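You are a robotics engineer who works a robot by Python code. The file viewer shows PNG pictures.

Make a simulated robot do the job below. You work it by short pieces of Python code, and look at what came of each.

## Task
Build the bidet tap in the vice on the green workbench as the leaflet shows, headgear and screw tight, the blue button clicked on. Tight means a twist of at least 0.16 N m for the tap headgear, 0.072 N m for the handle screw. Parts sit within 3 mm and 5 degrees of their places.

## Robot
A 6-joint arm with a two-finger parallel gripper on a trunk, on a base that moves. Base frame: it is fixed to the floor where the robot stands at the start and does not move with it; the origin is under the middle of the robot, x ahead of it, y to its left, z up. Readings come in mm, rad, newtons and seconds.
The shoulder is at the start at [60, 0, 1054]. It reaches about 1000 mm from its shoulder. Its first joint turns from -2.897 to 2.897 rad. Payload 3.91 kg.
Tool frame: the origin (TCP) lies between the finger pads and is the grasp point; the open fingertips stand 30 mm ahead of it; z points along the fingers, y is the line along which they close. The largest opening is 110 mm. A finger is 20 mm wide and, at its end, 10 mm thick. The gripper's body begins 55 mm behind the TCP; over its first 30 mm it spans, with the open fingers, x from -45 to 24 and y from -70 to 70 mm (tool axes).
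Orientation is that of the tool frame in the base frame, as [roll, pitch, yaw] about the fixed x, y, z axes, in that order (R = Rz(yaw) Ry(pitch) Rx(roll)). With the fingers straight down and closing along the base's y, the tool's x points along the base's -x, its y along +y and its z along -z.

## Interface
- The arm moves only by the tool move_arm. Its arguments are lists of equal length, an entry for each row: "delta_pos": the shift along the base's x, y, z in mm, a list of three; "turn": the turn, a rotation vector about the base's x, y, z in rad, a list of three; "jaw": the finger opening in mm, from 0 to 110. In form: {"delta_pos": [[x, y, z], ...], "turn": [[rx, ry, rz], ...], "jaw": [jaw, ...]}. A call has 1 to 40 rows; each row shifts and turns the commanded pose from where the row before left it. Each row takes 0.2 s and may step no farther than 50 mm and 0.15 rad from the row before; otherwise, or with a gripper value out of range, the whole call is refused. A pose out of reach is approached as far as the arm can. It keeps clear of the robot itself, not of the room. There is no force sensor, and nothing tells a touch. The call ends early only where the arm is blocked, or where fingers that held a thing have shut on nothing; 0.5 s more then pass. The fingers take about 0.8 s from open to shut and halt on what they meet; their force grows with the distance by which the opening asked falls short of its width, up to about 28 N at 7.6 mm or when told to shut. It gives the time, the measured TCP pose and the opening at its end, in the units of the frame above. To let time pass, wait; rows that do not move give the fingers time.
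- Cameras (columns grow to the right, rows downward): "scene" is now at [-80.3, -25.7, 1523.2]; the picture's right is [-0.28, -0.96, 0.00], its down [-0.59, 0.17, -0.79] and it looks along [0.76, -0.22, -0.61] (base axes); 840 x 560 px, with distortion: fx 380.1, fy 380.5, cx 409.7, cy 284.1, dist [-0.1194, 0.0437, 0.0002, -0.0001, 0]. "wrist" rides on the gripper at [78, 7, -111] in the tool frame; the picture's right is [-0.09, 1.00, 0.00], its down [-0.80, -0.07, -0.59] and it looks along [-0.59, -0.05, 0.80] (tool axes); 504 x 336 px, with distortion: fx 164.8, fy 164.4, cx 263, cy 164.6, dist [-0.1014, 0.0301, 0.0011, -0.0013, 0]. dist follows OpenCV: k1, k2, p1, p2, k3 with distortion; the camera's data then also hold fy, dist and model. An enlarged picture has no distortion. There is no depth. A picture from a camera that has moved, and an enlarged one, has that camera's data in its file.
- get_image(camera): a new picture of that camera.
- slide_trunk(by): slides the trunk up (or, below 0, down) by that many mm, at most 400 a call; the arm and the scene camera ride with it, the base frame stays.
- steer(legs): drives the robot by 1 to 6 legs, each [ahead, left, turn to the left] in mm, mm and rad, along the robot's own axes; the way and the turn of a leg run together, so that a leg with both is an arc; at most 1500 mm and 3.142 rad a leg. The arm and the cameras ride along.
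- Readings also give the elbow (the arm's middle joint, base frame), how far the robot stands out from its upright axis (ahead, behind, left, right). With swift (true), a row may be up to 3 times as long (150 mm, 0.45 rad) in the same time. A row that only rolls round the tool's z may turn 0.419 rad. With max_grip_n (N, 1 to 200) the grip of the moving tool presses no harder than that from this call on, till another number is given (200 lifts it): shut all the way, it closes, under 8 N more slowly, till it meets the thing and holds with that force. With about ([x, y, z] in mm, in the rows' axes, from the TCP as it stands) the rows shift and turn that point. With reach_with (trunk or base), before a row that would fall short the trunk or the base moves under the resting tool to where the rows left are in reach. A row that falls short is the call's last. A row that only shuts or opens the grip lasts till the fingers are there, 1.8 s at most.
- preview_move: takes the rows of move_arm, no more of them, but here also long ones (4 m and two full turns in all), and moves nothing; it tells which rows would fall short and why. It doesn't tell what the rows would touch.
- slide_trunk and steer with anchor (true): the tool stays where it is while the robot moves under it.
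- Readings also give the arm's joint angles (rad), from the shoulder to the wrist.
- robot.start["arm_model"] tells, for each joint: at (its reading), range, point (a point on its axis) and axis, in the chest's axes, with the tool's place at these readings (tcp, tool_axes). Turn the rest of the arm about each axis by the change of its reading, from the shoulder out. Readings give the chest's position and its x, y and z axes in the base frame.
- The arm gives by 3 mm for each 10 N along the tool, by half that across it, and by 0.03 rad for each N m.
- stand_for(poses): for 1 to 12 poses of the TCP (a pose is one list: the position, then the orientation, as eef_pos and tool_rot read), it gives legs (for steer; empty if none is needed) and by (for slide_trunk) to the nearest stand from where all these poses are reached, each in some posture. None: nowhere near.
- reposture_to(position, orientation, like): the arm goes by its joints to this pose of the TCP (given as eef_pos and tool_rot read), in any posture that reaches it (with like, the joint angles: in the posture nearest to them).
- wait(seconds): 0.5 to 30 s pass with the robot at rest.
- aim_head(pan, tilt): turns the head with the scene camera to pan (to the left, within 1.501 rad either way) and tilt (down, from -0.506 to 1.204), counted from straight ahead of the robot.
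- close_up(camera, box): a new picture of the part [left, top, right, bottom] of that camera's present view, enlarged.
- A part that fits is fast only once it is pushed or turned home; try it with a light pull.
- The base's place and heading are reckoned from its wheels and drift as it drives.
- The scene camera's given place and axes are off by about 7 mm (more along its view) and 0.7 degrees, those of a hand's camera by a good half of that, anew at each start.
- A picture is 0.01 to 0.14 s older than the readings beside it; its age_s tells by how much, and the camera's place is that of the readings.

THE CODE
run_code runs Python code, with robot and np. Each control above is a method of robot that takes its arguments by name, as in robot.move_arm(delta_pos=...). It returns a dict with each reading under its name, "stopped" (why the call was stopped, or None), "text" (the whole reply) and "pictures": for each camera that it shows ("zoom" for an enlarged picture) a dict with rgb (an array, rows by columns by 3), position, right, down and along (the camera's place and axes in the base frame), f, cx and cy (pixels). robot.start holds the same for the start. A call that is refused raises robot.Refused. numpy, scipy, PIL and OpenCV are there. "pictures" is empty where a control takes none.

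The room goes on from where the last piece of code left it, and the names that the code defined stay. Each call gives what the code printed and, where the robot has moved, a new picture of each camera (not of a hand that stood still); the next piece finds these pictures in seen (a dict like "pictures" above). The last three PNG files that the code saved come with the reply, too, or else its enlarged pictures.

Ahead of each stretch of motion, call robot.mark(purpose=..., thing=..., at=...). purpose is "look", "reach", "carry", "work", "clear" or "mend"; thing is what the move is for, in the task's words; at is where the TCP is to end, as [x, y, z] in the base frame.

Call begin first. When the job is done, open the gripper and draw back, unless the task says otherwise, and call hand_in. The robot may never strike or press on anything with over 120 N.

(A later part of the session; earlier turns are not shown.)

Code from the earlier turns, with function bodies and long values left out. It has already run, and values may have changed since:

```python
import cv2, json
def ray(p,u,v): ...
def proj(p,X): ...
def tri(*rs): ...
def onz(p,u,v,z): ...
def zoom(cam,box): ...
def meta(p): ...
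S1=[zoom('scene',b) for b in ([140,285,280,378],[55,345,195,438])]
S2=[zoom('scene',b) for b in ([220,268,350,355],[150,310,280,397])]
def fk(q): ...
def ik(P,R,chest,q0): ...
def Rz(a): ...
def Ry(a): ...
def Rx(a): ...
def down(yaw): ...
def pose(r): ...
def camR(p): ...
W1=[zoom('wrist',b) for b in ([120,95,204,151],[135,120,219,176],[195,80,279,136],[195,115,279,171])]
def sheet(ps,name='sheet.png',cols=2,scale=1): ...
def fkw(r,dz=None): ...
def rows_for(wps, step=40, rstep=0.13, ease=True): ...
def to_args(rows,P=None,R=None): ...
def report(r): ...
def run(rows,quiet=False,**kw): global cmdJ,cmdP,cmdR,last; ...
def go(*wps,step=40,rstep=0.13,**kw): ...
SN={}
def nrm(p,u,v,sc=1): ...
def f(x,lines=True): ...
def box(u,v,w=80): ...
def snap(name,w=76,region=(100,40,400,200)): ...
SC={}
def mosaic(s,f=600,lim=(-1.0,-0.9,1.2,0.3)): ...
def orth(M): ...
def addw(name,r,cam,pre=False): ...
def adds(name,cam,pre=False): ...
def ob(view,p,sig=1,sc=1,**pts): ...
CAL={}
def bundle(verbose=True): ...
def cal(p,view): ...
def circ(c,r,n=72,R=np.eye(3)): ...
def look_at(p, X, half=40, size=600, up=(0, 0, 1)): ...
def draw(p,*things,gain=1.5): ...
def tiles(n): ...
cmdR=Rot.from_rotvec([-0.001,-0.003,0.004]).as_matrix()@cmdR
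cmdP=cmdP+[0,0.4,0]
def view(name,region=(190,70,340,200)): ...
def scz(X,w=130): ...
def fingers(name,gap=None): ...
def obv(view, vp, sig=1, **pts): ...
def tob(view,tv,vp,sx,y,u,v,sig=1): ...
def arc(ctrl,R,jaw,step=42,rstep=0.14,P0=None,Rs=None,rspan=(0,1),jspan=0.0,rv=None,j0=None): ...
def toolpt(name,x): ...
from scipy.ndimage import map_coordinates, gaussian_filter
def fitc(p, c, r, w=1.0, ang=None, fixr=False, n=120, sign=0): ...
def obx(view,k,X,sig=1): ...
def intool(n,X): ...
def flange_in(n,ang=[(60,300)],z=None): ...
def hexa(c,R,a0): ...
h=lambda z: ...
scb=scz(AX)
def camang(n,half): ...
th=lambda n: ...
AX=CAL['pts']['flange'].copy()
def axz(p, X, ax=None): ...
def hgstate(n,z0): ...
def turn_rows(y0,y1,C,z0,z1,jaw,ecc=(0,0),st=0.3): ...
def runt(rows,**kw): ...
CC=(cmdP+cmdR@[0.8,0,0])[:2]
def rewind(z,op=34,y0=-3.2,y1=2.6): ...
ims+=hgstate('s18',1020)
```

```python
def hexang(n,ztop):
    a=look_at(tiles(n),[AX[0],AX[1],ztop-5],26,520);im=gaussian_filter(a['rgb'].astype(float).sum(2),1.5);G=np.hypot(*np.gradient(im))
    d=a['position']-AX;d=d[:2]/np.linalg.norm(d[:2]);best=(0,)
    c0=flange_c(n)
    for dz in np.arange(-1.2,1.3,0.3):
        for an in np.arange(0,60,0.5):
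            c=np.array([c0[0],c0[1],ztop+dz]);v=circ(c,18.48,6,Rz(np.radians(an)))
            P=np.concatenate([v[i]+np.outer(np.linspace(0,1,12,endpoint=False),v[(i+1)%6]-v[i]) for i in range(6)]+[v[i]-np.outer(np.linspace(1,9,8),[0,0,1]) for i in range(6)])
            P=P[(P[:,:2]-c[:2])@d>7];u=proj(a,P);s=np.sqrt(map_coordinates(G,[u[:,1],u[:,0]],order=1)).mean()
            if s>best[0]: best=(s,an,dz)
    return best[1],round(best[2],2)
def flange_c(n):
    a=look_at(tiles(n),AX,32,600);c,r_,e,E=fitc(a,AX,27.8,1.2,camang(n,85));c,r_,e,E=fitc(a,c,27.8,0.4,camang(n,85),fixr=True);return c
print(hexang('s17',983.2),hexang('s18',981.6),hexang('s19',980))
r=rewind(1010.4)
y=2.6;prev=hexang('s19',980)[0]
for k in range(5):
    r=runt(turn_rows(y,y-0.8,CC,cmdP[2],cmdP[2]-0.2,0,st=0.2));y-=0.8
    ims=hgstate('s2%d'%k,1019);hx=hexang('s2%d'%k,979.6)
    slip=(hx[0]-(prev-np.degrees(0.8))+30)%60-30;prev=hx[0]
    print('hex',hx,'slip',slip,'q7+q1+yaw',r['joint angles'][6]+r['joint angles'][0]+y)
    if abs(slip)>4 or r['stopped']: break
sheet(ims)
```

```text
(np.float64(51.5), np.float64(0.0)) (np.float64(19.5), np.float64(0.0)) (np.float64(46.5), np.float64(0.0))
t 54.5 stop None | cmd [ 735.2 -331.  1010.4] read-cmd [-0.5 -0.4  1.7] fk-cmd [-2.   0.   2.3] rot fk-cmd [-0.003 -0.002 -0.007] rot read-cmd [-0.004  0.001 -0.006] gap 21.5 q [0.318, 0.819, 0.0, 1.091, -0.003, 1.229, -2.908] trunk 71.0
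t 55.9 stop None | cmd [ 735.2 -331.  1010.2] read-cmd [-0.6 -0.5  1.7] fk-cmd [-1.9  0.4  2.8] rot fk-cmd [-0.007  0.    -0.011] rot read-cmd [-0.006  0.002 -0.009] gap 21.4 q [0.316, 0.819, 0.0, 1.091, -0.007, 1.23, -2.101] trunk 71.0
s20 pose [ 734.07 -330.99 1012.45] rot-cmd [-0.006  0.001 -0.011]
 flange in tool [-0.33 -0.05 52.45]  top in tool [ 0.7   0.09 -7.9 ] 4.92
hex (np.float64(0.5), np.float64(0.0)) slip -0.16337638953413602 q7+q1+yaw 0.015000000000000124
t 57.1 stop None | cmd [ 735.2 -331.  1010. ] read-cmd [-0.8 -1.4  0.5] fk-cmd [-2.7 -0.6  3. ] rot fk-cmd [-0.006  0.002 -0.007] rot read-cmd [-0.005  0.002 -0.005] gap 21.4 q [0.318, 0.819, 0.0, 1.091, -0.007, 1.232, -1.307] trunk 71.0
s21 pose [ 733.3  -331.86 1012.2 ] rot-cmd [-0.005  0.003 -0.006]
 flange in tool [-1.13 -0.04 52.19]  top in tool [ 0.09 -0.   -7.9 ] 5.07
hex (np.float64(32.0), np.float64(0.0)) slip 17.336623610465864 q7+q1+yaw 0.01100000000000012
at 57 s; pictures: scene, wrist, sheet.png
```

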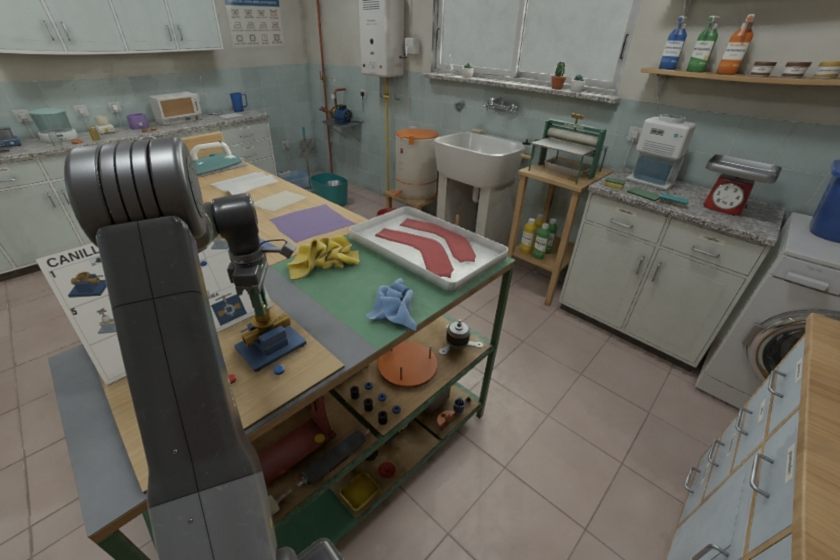

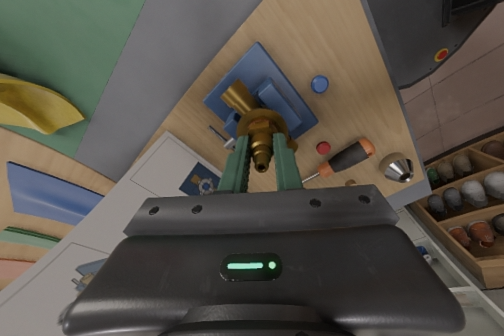

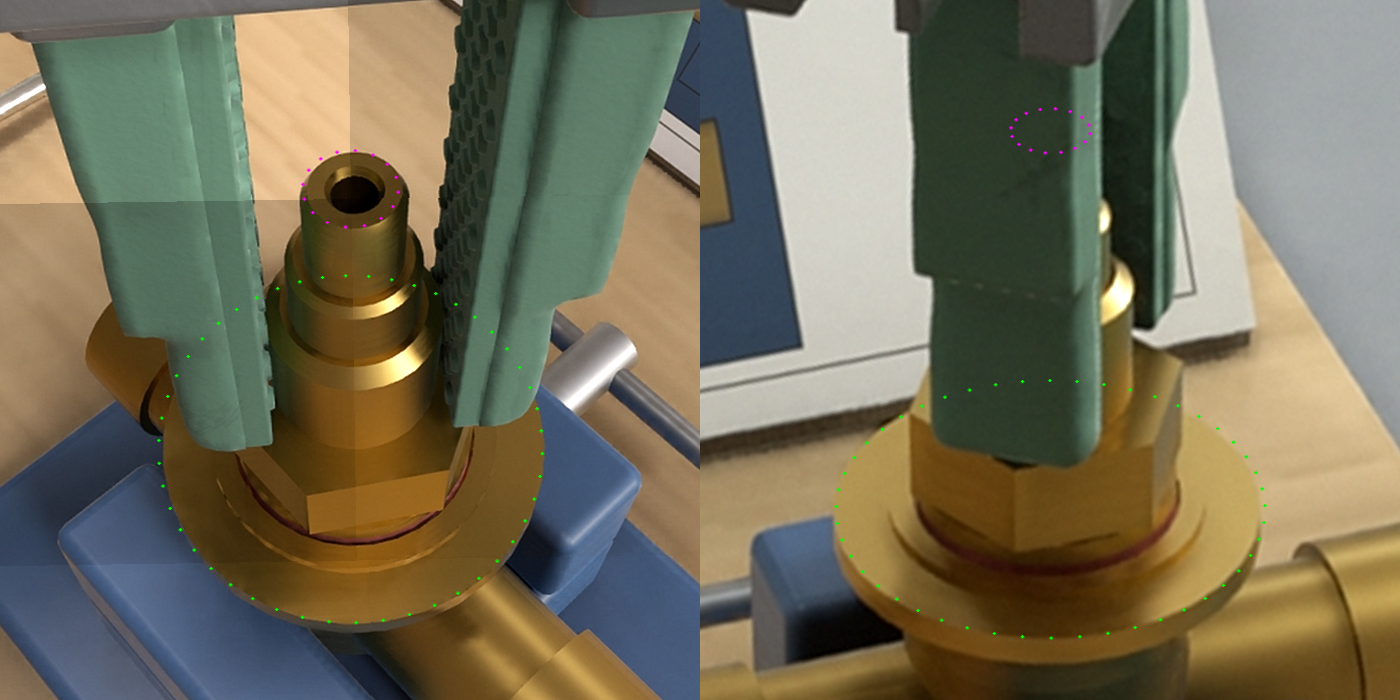

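```python
scn=scz(AX)
a=look_at(scb,AX-[0,0,40],95,800);b=look_at(scn,AX-[0,0,40],95,800)
d=np.clip(128+3*(a['rgb'].astype(float)-b['rgb']),0,255).astype(np.uint8)
sheet([draw(b),d])
def shift(a,b,X,half=14):
    A=look_at(a,X,half,200)['rgb'].astype(np.float32).sum(2);B=look_at(b,X,half,200)['rgb'].astype(np.float32).sum(2)
    w=np.eye(2,3,dtype=np.float32);_,w=cv2.findTransformECC(A,B,w,cv2.MOTION_TRANSLATION,(3,100,1e-6),None,5);return w[:,2]*half/100
for X in ([690,-270,880],[700,-400,880],[730,-275,928],[738,-388,928],CAL['pts']['blue']):
    try: print(X,shift(scb,scn,X))
    except Exception as ex: print(X,'fail')
```

```text
[690, -270, 880] [16.734  6.527]
[700, -400, 880] [-0.09   0.493]
[730, -275, 928] fail
[738, -388, 928] [-0.013  0.156]
[ 648.092 -310.942  880.27 ] [-0.089  0.123]
at 57 s; pictures: sheet.png
```

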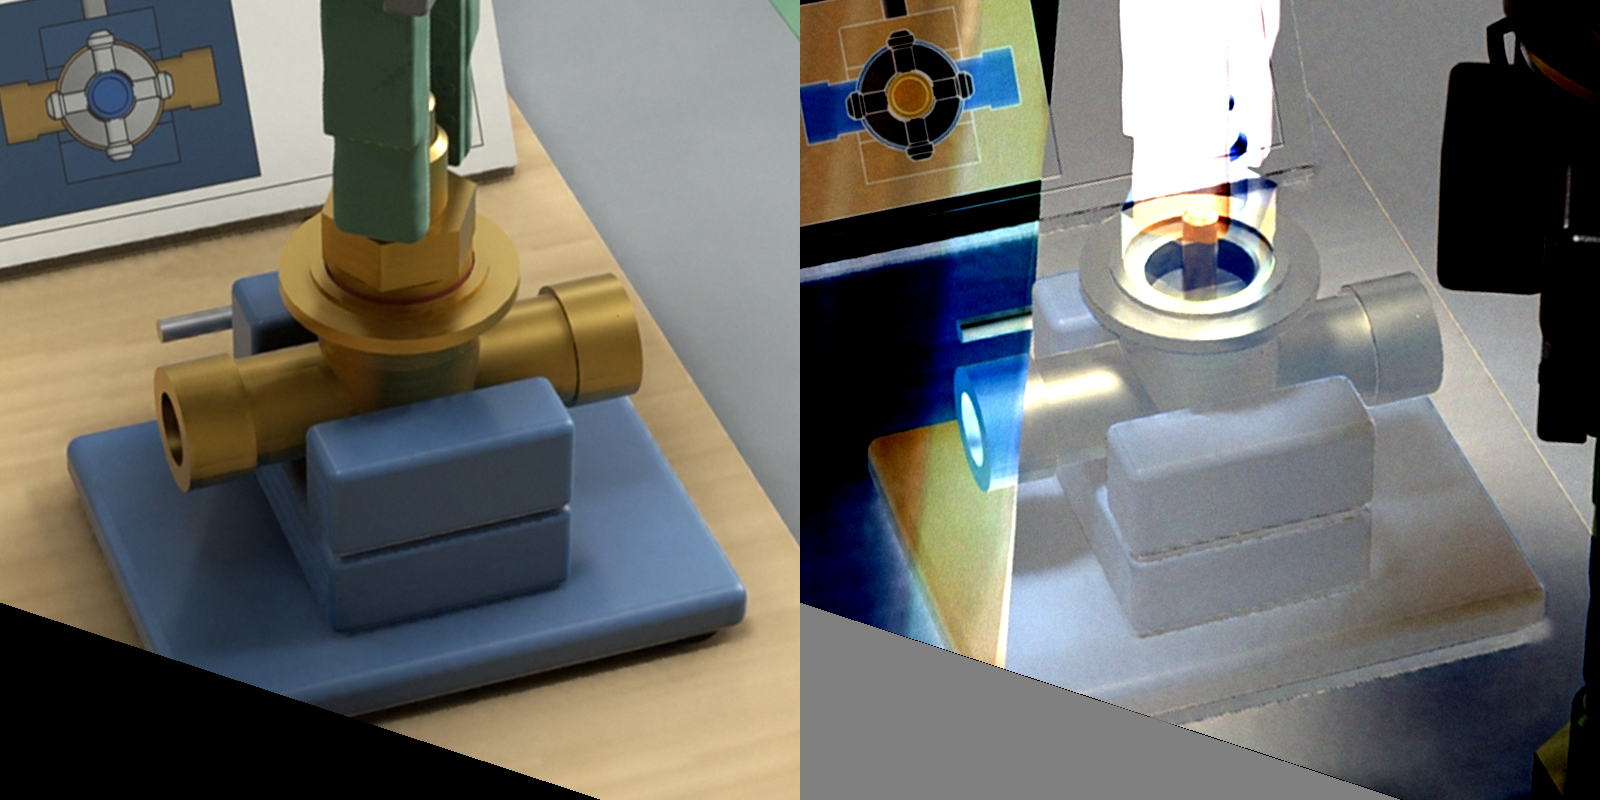

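```python
p=np.array([CC[0],CC[1],998.8]);y=np.radians(32)+0.007
rows=[(cmdP.copy(),cmdR,46)]+turn_rows(1.0,y,CC,1010,998.8,46,st=0.15)+[(p,down(y),0)]
r=run(rows,max_grip_n=12)
r=run(turn_rows(y,y-0.2,CC,998.8,998.8,0,st=0.05))
ims=hgstate('s22',1019);print(hexang('s22',979.6));sheet(ims)
```

```text
t 60.0 stop None | cmd [ 735.2 -331.   998.8] read-cmd [ 0.3 -1.6  1. ] fk-cmd [-1.9 -0.   3.3] rot fk-cmd [-0.001  0.005 -0.009] rot read-cmd [-0.001  0.008 -0.009] gap 32.0 q [0.318, 0.834, 0.0, 1.096, -0.003, 1.216, -0.871] trunk 71.0
t 61.1 stop None | cmd [ 735.2 -331.   998.8] read-cmd [ 0.2 -1.7  1. ] fk-cmd [-1.6 -0.1  2.7] rot fk-cmd [-0.001  0.007  0.008] rot read-cmd [0.001 0.01  0.008] gap 32.9 q [0.318, 0.836, 0.0, 1.094, -0.003, 1.218, -0.688] trunk 71.0
s22 pose [ 734.39 -331.4  1001.  ] rot-cmd [0.    0.008 0.007]
 flange in tool [-0.05 -0.02 41.01]  top in tool [ 0.71 -0.05 -7.9 ] 5.57
(np.float64(24.0), np.float64(-0.3))
at 61 s; pictures: scene, wrist, sheet.png
```

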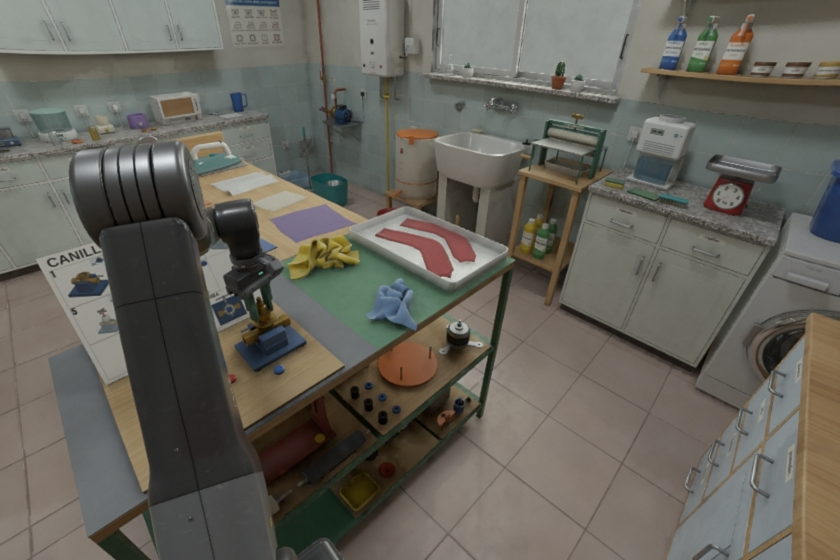

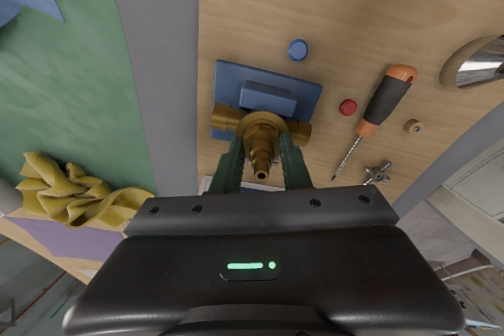

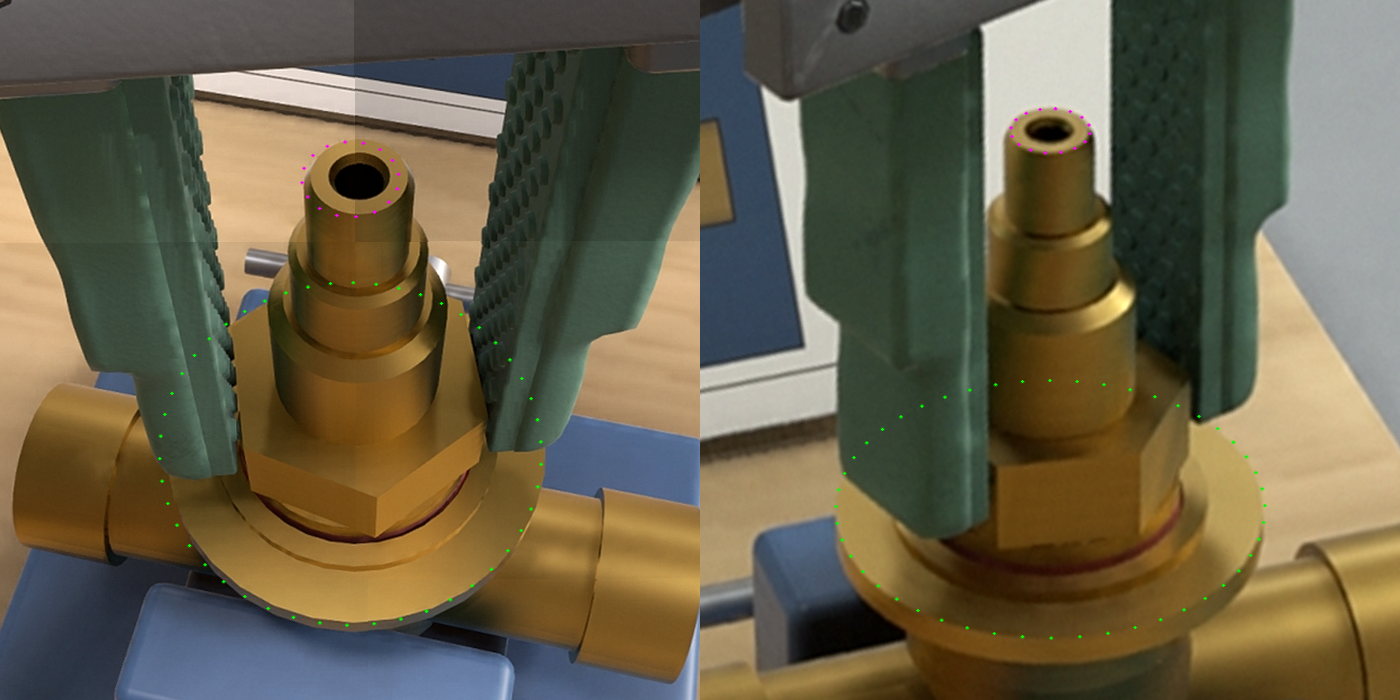

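```python
Cv=CAL['pts']['cover'].copy();h=lambda z:[Cv[0],Cv[1],z]
ims=[]
for p in (cal(S2[1],'c2'),cal(S1[1],'c1'),tiles('s2'),cal(W1[2],'s1')):
    a=look_at(p,Cv-[0,0,20],38,600)
    ims.append(draw(a,np.r_[circ(Cv,8.7,16),circ(Cv,12.7,20)],circ(h(891),27,48),circ(h(868.6),27,48)))
sheet(ims)
Hd=CAL['pts']['handle'].copy();ims=[]
hz=cal(zoom('wrist',box(*proj(cal(SN['s22']['full'],'s22'),Hd),76)),'s22')
for p in (cal(S2[1],'c2'),cal(S1[1],'c1'),tiles('s8'),cal(W1[3],'s1')):
    a=look_at(p,Hd-[0,0,10],42,600)
    ims.append(draw(a,np.r_[circ(Hd,8.5,16),circ(Hd,13,20)],circ([Hd[0],Hd[1],868.6],13,24),circ([Hd[0],Hd[1],879],36,48)))
sheet(ims,'b.png')
```

```text
at 61 s; pictures: sheet.png, b.png
```

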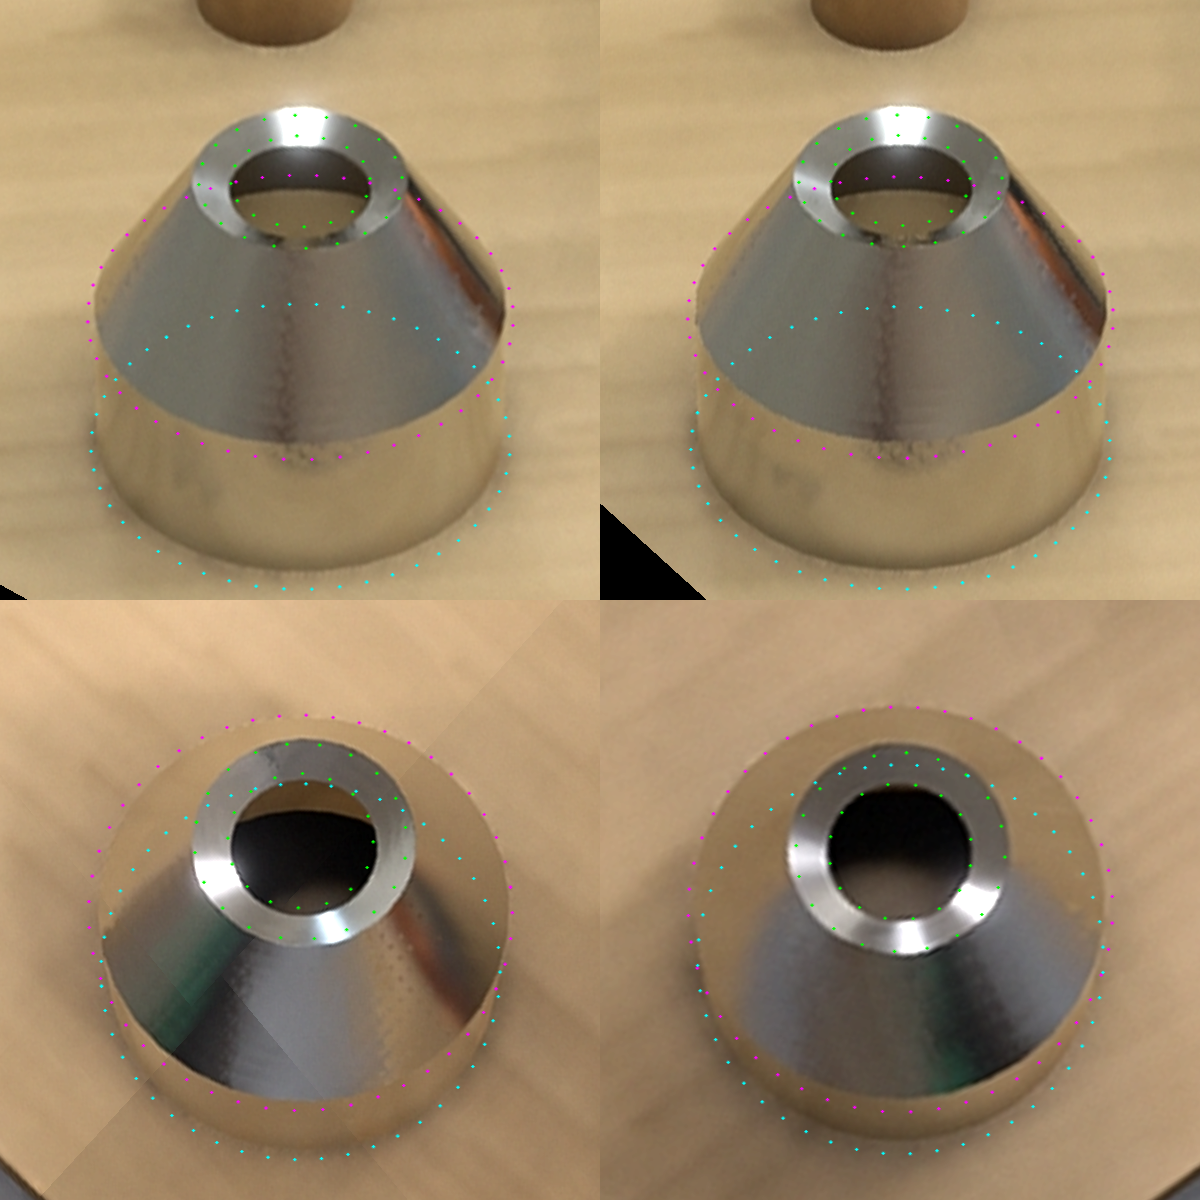

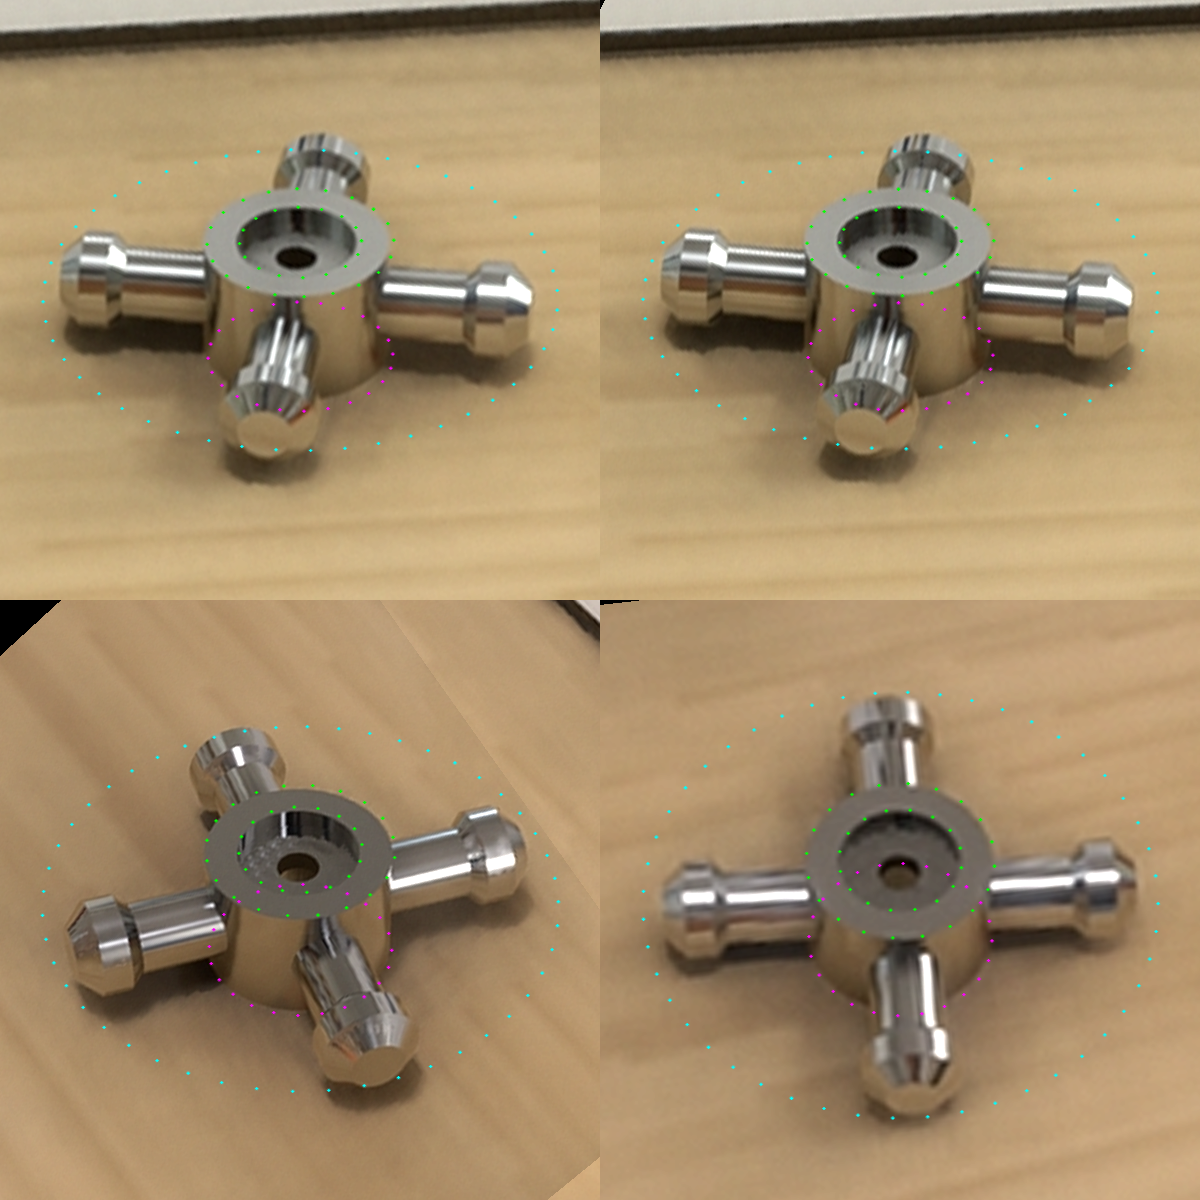

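```python
robot.mark(purpose='clear',thing='tap headgear',at=[735,-331,1050])
p=cmdP.copy();R_=cmdR
r=run([(p,R_,50),(p+[0,0,15],R_,60),(p+[0,0,45],R_,72)],max_grip_n=20)
robot.mark(purpose='reach',thing='cover',at=[595,-92,905])
r=run(arc([[728,-318,1090],[600,-110,1060],[Cv[0]+0.8,Cv[1],955]],down(0),72))
T=view('s23',(130,40,400,200));scb=scz(AX+[0,0,25])
a=look_at(T,Cv-[0,0,15],48,750);b=look_at(scb,AX+[0,0,25],48,750)
th=lambda n:(circ(h(915),13,24),fingers(n),circ(h(892.5),26,48),circ(h(870),26,48))
sheet([draw(a,*th('s23')),draw(b,circ(AX,28,48),circ([AX[0],AX[1],1019],5,16))])
c,r_,e,E=fitc(a,h(915),13,1.2);print(c,r_,e)
c2,r_,e,E=fitc(a,h(892.5),26,1.2,[(60,300)]);print(c2,r_,e)
print(fitc(b,AX,28,1,[(40,280)])[:3],fitc(b,[AX[0],AX[1],1019],2.6,0.8)[:3])
```

```text
t 62.4 stop None | cmd [ 735.2 -331.  1043.8] read-cmd [-0.3  0.1  0.2] fk-cmd [-1.2  1.   3.4] rot fk-cmd [-0.002  0.003 -0.009] rot read-cmd [-0.001  0.007 -0.01 ] gap 71.5 q [0.316, 0.787, 0.0, 1.045, -0.003, 1.312, -0.67] trunk 71.0
t 64.6 stop None | cmd [596.1 -92.4 955. ] read-cmd [-1.  -1.7  1.2] fk-cmd [-1.9 -1.4  2.5] rot fk-cmd [ 0.002  0.001 -0.01 ] rot read-cmd [ 0.002  0.004 -0.01 ] gap 71.5 q [-0.124, 0.552, 0.0, 1.778, 0.003, 0.813, 0.134] trunk 71.0
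s23 pose [594.59 -93.74 957.13] rot-cmd [ 0.002  0.002 -0.01 ]
[594.709 -92.529 915.   ] 13.226434705497317 0.024994169883123127
[595.541 -92.59  892.5  ] 25.965183519465214 0.03785130078230828
(array([ 733.233, -330.946,  960.   ]), np.float64(27.86469457786139), 0.042484711317932654) (array([ 733.586, -331.094, 1019.   ]), np.float64(2.9994862151268094), 0.03943695066570596)
at 65 s; pictures: scene, wrist, sheet.png
```

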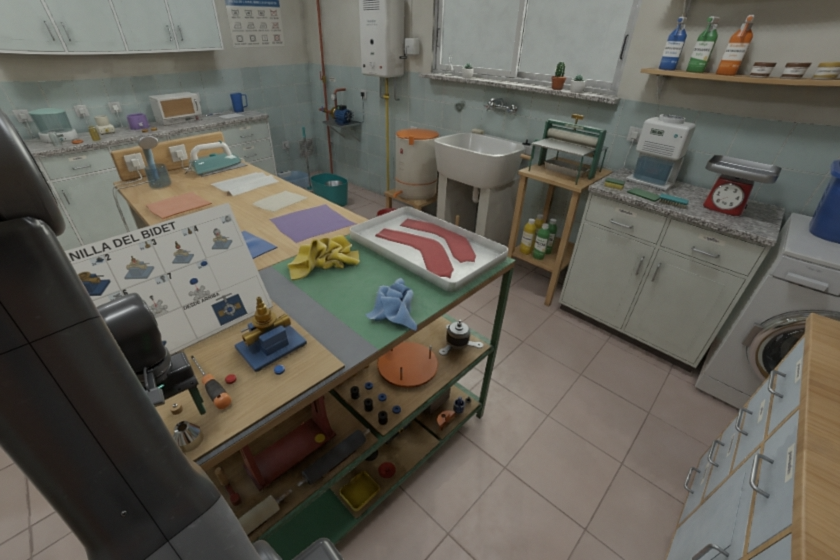

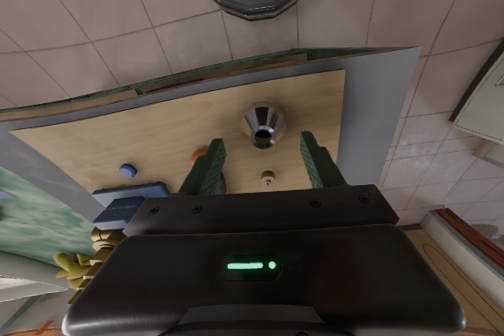

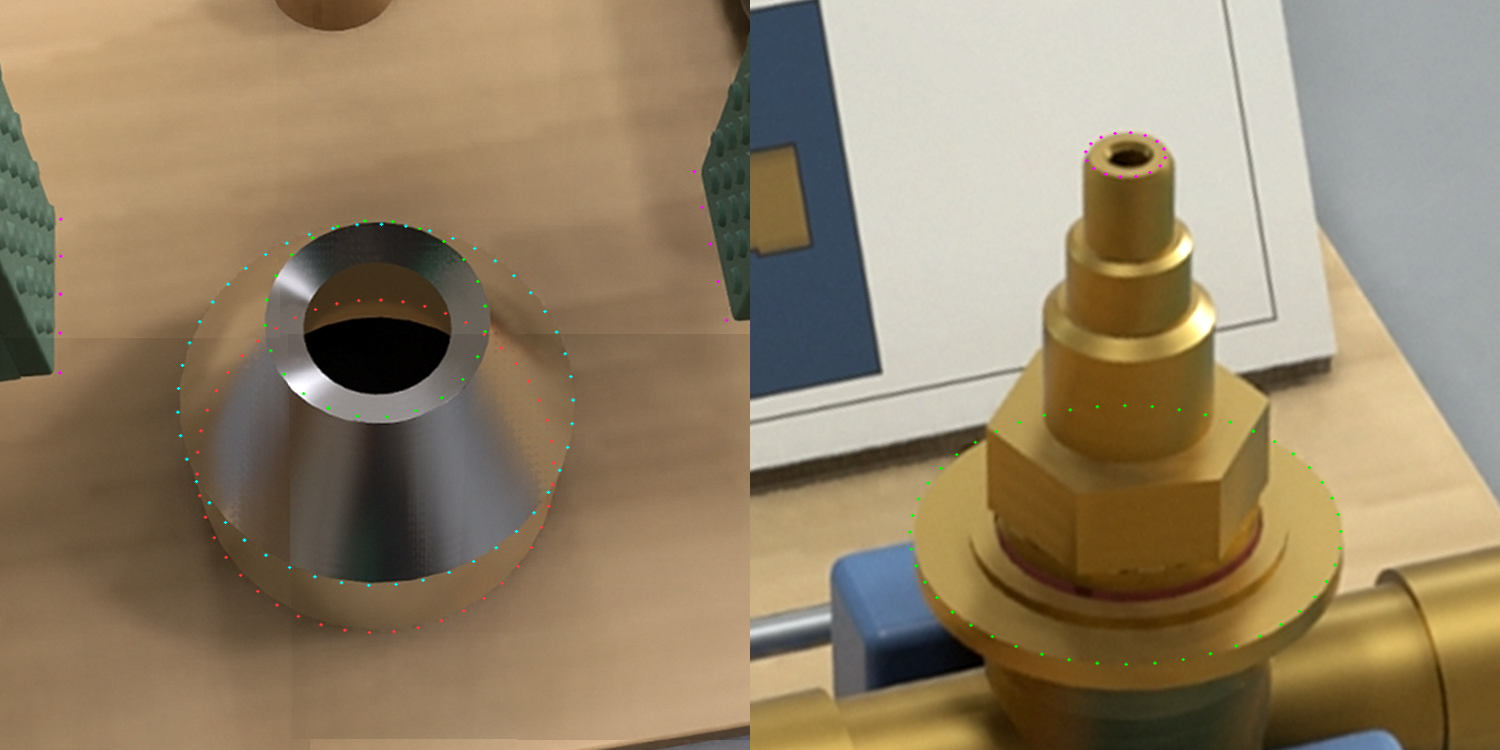

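```python
SC['s23']=[scz([700,-170,880]),scz([660,-110,880])]
p=np.array([596.3,-92.0,904.])
r=go((p+[0,0,15],down(0),66,20),(p,down(0),66,8),(p,down(0),0))
T=view('s24',(130,60,400,200))
a=look_at(T,Cv-[0,0,15],40,700)
c,r_,e,E=fitc(a,[595.3,-92.5,914],13.2,1.2);CT=intool('s24',c);print(CT,r_,e)
robot.mark(purpose='carry',thing='cover',at=[734,-331,996])
r=run(arc([[596,-92,1070],[670,-220,1110],[735.2+CT[0],-331,1066]],down(0),0))
T=view('s25',(150,50,380,200));sc=scz(AX+[0,0,45])
a2=look_at(T,AX+[0,0,60],45,700);b=look_at(sc,AX+[0,0,50],62,700)
th=lambda n:(circ(AX,28,48),fingers(n),toolpt(n,np.r_[circ(CT,13.2,24),circ(CT+[0,0,21],26,48),circ(CT+[0,0,44],26,48)]),circ([AX[0],AX[1],1019],5,16))
sheet([draw(a2,*th('s25')),draw(b,*th('s25'))])
c=flange_c('s25');print(c-AX,toolpt('s25',CT)-c,toolpt('s25',CT+[0,0,44])-c)
```

```text
t 67.4 stop None | cmd [596.3 -92.  904. ] read-cmd [-0.4 -0.1  0.7] fk-cmd [-1.5 -0.9  1.9] rot fk-cmd [ 0.001  0.007 -0.008] rot read-cmd [ 0.001  0.009 -0.011] gap 51.8 q [-0.126, 0.665, 0.0, 1.803, 0.003, 0.681, 0.134] trunk 71.0
s24 pose [595.25 -92.72 905.47] rot-cmd [ 0.001  0.007 -0.009]
[ 1.323  0.107 -8.518] 13.194354306938731 0.02498607330716318
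t 70.6 stop None | cmd [ 736.5 -331.  1066. ] read-cmd [-0.  -0.2 -0.6] fk-cmd [-2.9  0.   2.3] rot fk-cmd [ 0.001  0.007 -0.011] rot read-cmd [ 0.001  0.009 -0.011] gap 51.8 q [0.318, 0.771, 0.0, 1.011, -0.002, 1.367, -0.305] trunk 71.0
s25 pose [ 734.69 -331.14 1067.35] rot-cmd [ 0.001  0.008 -0.01 ]
[0.071 0.005 0.   ] [ -0.302  -0.364 115.882] [-0.654 -0.32  71.884]
at 71 s; pictures: scene, wrist, sheet.png
```

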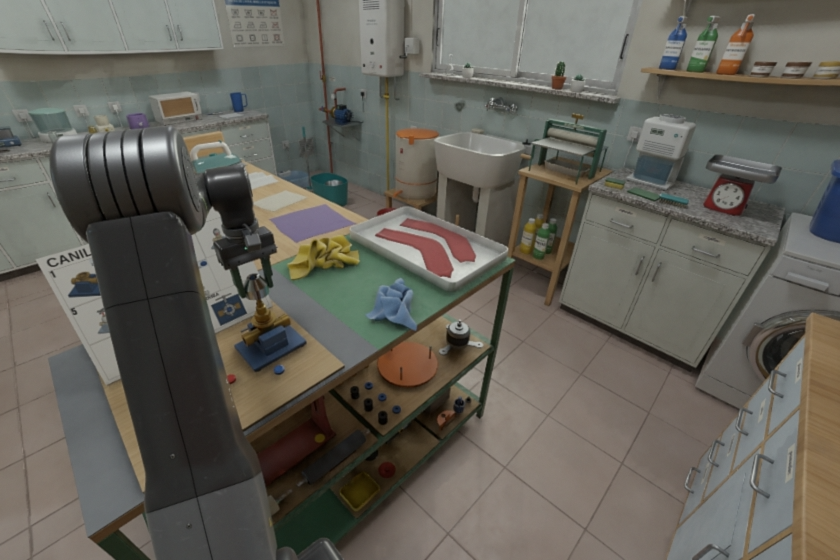

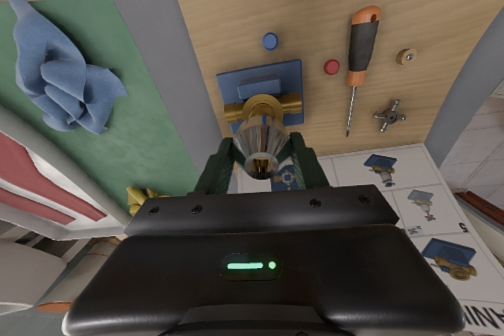

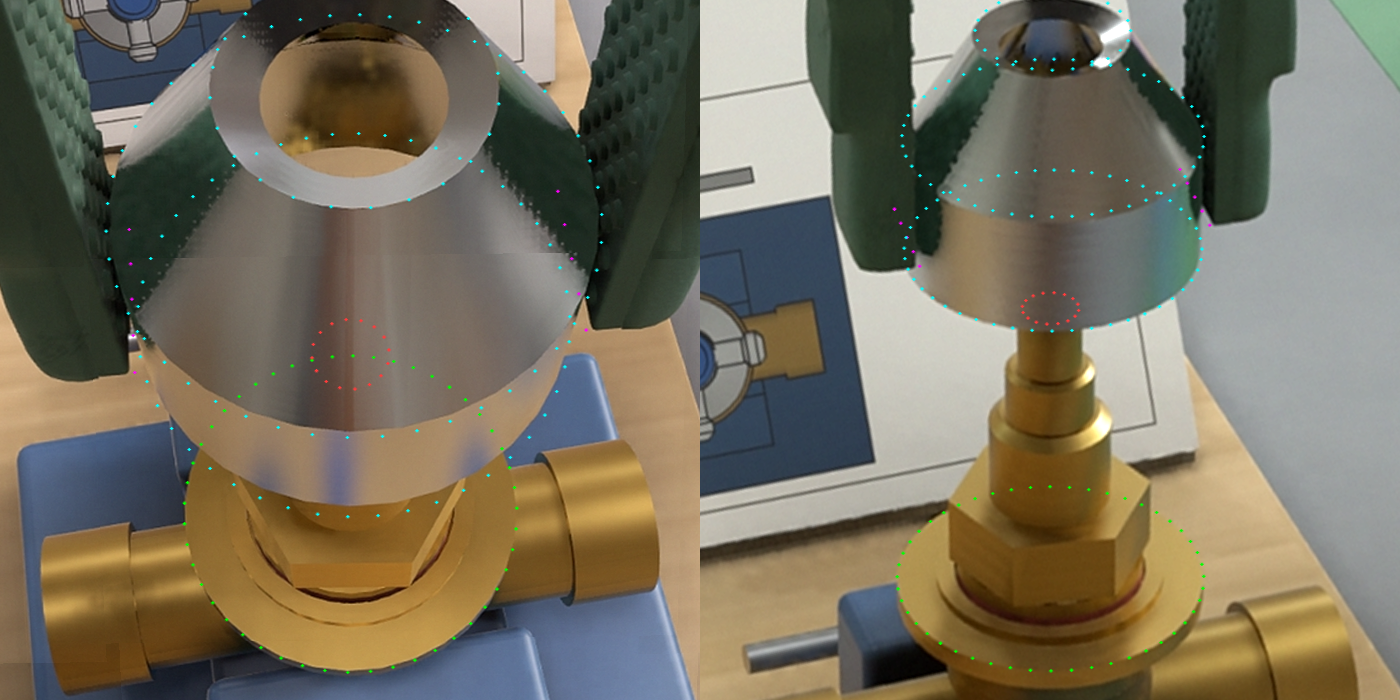

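```python
p=cmdP+[-0.3,0.2,0]
r=go(([p[0],p[1],1022],down(0),0,15),([p[0],p[1],998],down(0),0,6),([p[0],p[1],991],down(0),0,3.5))
T=view('s26',(150,50,380,200));sc=scz(AX+[0,0,25])
a2=look_at(T,AX+[0,0,25],45,700);b=look_at(sc,AX+[0,0,25],45,700)
ax=lambda z:np.array([AX[0],AX[1],z])
t=(circ(AX,28,48),circ(AX,26,48),circ(ax(1019),5,16),circ(ax(1003.3),13.3,24))
sheet([draw(a2,*t),draw(b,*t)])
```

```text
t 72.7 stop None | cmd [ 736.2 -330.8  991. ] read-cmd [-0.8  1.2  3.5] fk-cmd [-2.5 -0.1  4.9] rot fk-cmd [ 0.001  0.007 -0.011] rot read-cmd [ 0.001  0.009 -0.011] gap 51.8 q [0.318, 0.843, 0.0, 1.098, -0.002, 1.208, -0.304] trunk 71.0
s26 pose [ 734.35 -330.51  995.71] rot-cmd [ 0.001  0.008 -0.011]
at 73 s; pictures: scene, wrist, sheet.png
```

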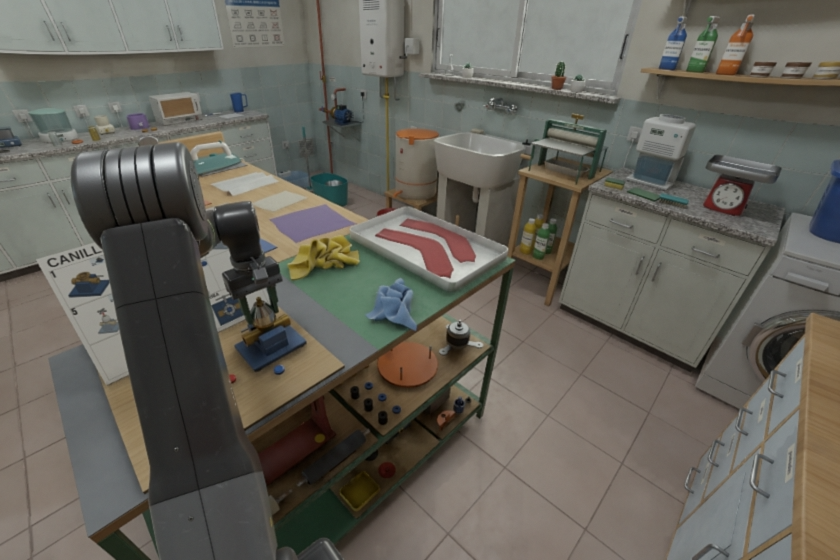

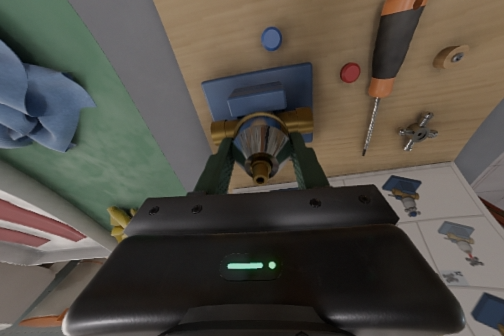

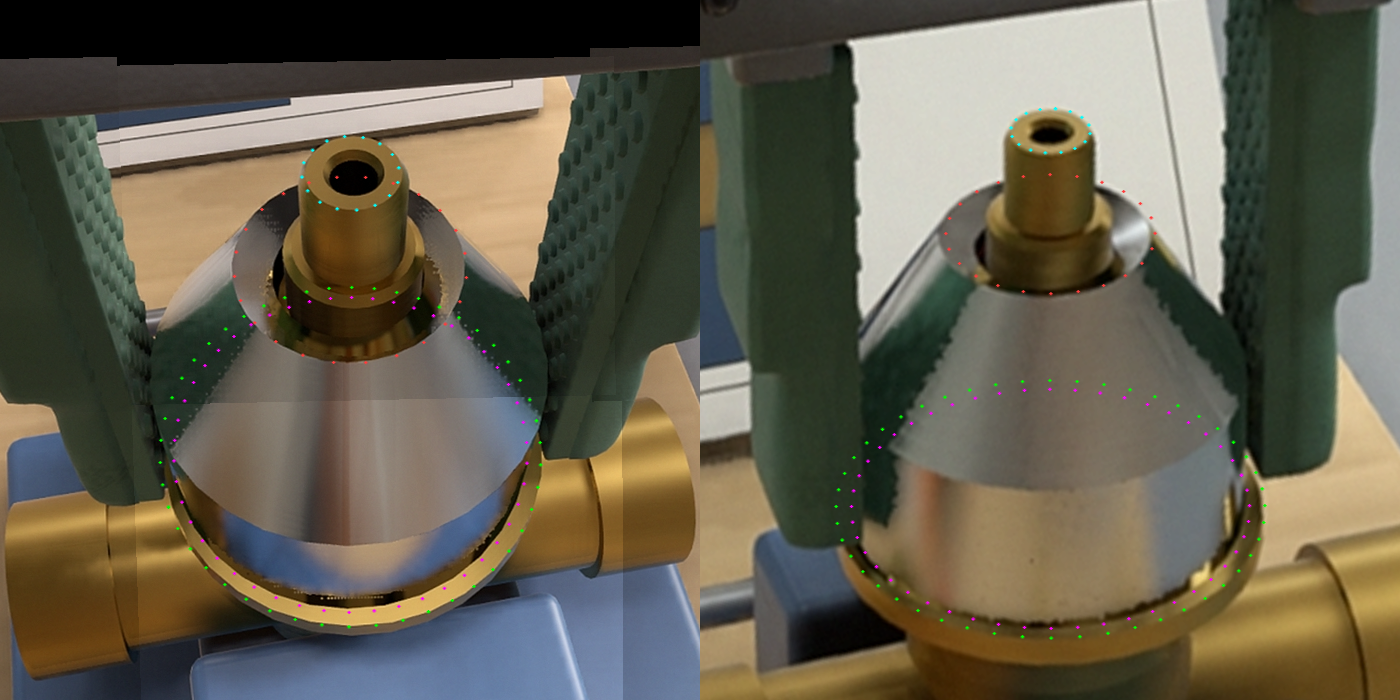

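```python
def covz():
    sc=scz(AX+[0,0,25]);b=look_at(sc,ax(1003),20,600);c,r_,e,E=fitc(b,ax(1003.3),13.3,2.2,[(60,270)]);c,r_,e,E=fitc(b,c,13.3,0.5,[(60,270)],fixr=True);print('cover top',axz(b,c),round(e,3));return draw(look_at(sc,ax(985),36,600),circ(AX,26,48))
i0=covz()
p=cmdP+[0,-0.4,0]
r=go(([p[0],p[1],987.5],down(0),0,2));i1=covz()
r=go(([p[0],p[1],995.7],down(0),0,3));i2=covz()
sheet([i0,i1,i2],cols=3)
```

```text
cover top (np.float64(1002.9), 0.78) 0.082
t 73.4 stop None | cmd [ 736.2 -331.2  987.5] read-cmd [-0.8  1.6  6.9] fk-cmd [-1.5 -0.1  7.9] rot fk-cmd [ 0.     0.005 -0.011] rot read-cmd [-0.001  0.007 -0.011] gap 51.9 q [0.318, 0.845, 0.0, 1.096, -0.002, 1.206, -0.304] trunk 71.0
cover top (np.float64(1002.95), 0.73) 0.105
t 74.4 stop None | cmd [ 736.2 -331.2  995.7] read-cmd [-0.5  1.3 -0.9] fk-cmd [-2.3  0.2  2.1] rot fk-cmd [ 0.     0.006 -0.011] rot read-cmd [ 0.001  0.009 -0.011] gap 51.8 q [0.318, 0.841, 0.0, 1.096, -0.002, 1.211, -0.304] trunk 71.0
cover top (np.float64(1003.98), 0.82) 0.106
at 74 s; pictures: scene, wrist, sheet.png
```

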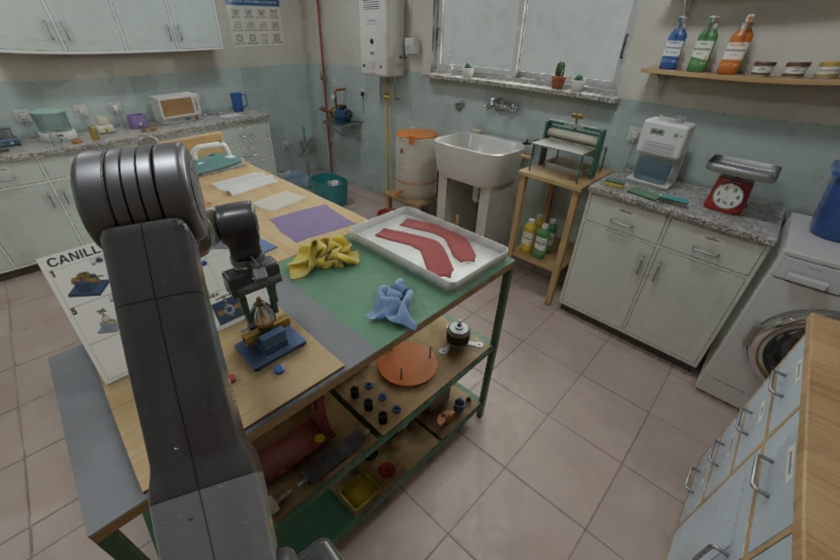

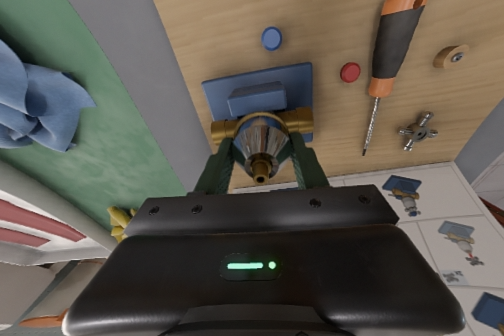

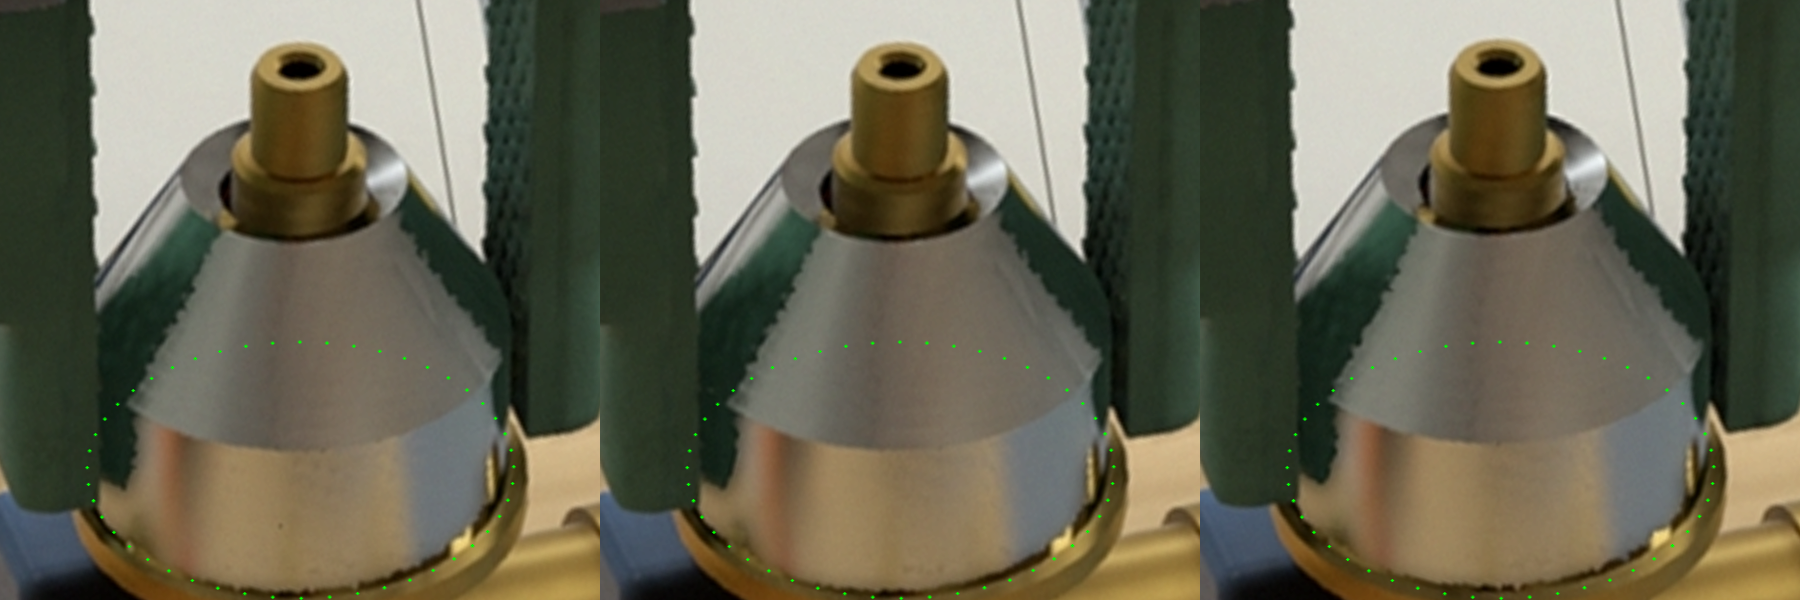

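```python
def topview(ps,C,half,size=700,yaw=0):
    ps=ps if isinstance(ps,list) else [ps];s=2*half/size;out=np.zeros((size,size,3),np.uint8)
    ex=Rz(yaw)@np.array([0,-1.,0]);ey=Rz(yaw)@np.array([-1.,0,0])
    for t in ps:
        K=np.array([[t['f'],0,t['cx']],[0,t['f'],t['cy']],[0,0,1]])
        M=np.stack([ex*s,ey*s,np.array(C,float)-half*ex-half*ey-t['position']],1);Hh=K@camR(t).T@M
        w=cv2.warpPerspective(t['rgb'],Hh,(size,size),flags=cv2.INTER_CUBIC|cv2.WARP_INVERSE_MAP)
        m=cv2.warpPerspective(np.pad(np.ones((t['rgb'].shape[0]-6,t['rgb'].shape[1]-6),np.uint8),3),Hh,(size,size),flags=cv2.INTER_NEAREST|cv2.WARP_INVERSE_MAP)>0
        out[m]=w[m]
    D=1e6
    return dict(rgb=out,position=np.array(C,float)+[0,0,D],right=ex,down=ey,along=np.array([0,0,-1.]),f=D/s,cx=size/2,cy=size/2)
def linedirs(p,minlen=60):
    g=cv2.cvtColor(p['rgb'],cv2.COLOR_RGB2GRAY);L=cv2.createLineSegmentDetector().detect(np.clip(g*2.0,0,255).astype(np.uint8))[0].reshape(-1,4);o=[]
    for x0,y0,x1,y1 in L:
        d=p['right']*(x1-x0)+p['down']*(y1-y0);l=np.linalg.norm(d)
        if l>minlen: o.append((int(l),int((x0+x1)/2),int((y0+y1)/2),round(float((np.degrees(np.arctan2(d[1],d[0]))+45)%90-45),2)))
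    return sorted(o)[::-1][:12]
tv=topview(tiles('s25'),[734,-331,883],95);print(linedirs(tv))
T=view('s27',(150,0,480,200));tv2=topview(T,[734,-331,883],95);print(linedirs(tv2))
def cross(c,a,r0=13,r1=33): return np.concatenate([circ(c,r,4,Rz(a)) for r in np.linspace(r0,r1,6)])
Hc=np.array([783.3,-88.8,880])
sheet([draw(tv),draw(tv2),draw(topview(tiles('s8'),Hc,45),cross(Hc,np.radians(-9))),draw(topview(cal(W1[3],'s1'),Hc,45),cross(Hc,np.radians(-9)))])
```

```text
[(519, 682, 369, 3.72), (204, 369, 482, 3.67), (196, 461, 546, 3.76), (193, 601, 672, -5.78), (191, 341, 461, 3.55), (178, 291, 545, 3.56), (175, 98, 443, 3.56), (174, 611, 435, 3.91), (170, 608, 435, 3.85), (167, 603, 438, 3.63), (162, 81, 621, -5.78), (159, 245, 560, 3.49)]
Traceback (most recent call last):
  File "code45", line 20, in <module>
    T=view('s27',(150,0,480,200));tv2=topview(T,[734,-331,883],95);print(linedirs(tv2))
  File "code18", line 7, in view
    s=snap(name,region=region);addw(name,s['r'],s['full']);v=V[name];print(name,'pose',v['P'].round(2),'rot-cmd',Rot.from_matrix(v['R']@cmdR.T).as_rotvec().round(4));return tiles(name)
  File "code14", line 8, in snap
    SN[name]=dict(tiles=[zoom('wrist',b) for b in bs],full=robot.get_image(camera='wrist')['pictures']['wrist'],r={k:v for k,v in last.items() if k!='pictures'},cmdP=cmdP.copy(),cmdR=cmdR.copy())
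                         ~~~~^^^^^^^^^^^
  File "code2", line 29, in zoom
    return robot.close_up(camera=cam,box=[float(b) for b in box])['pictures']['zoom']
           ~~~~~~~~~~~~~~^^^^^^^^^^^^^^^^^^^^^^^^^^^^^^^^^^^^^^^^
Refused: 514.8 is not a number from 0 to 504
at 74 s; pictures: 434_zoom.png, 435_zoom.png, 436_zoom.png
```

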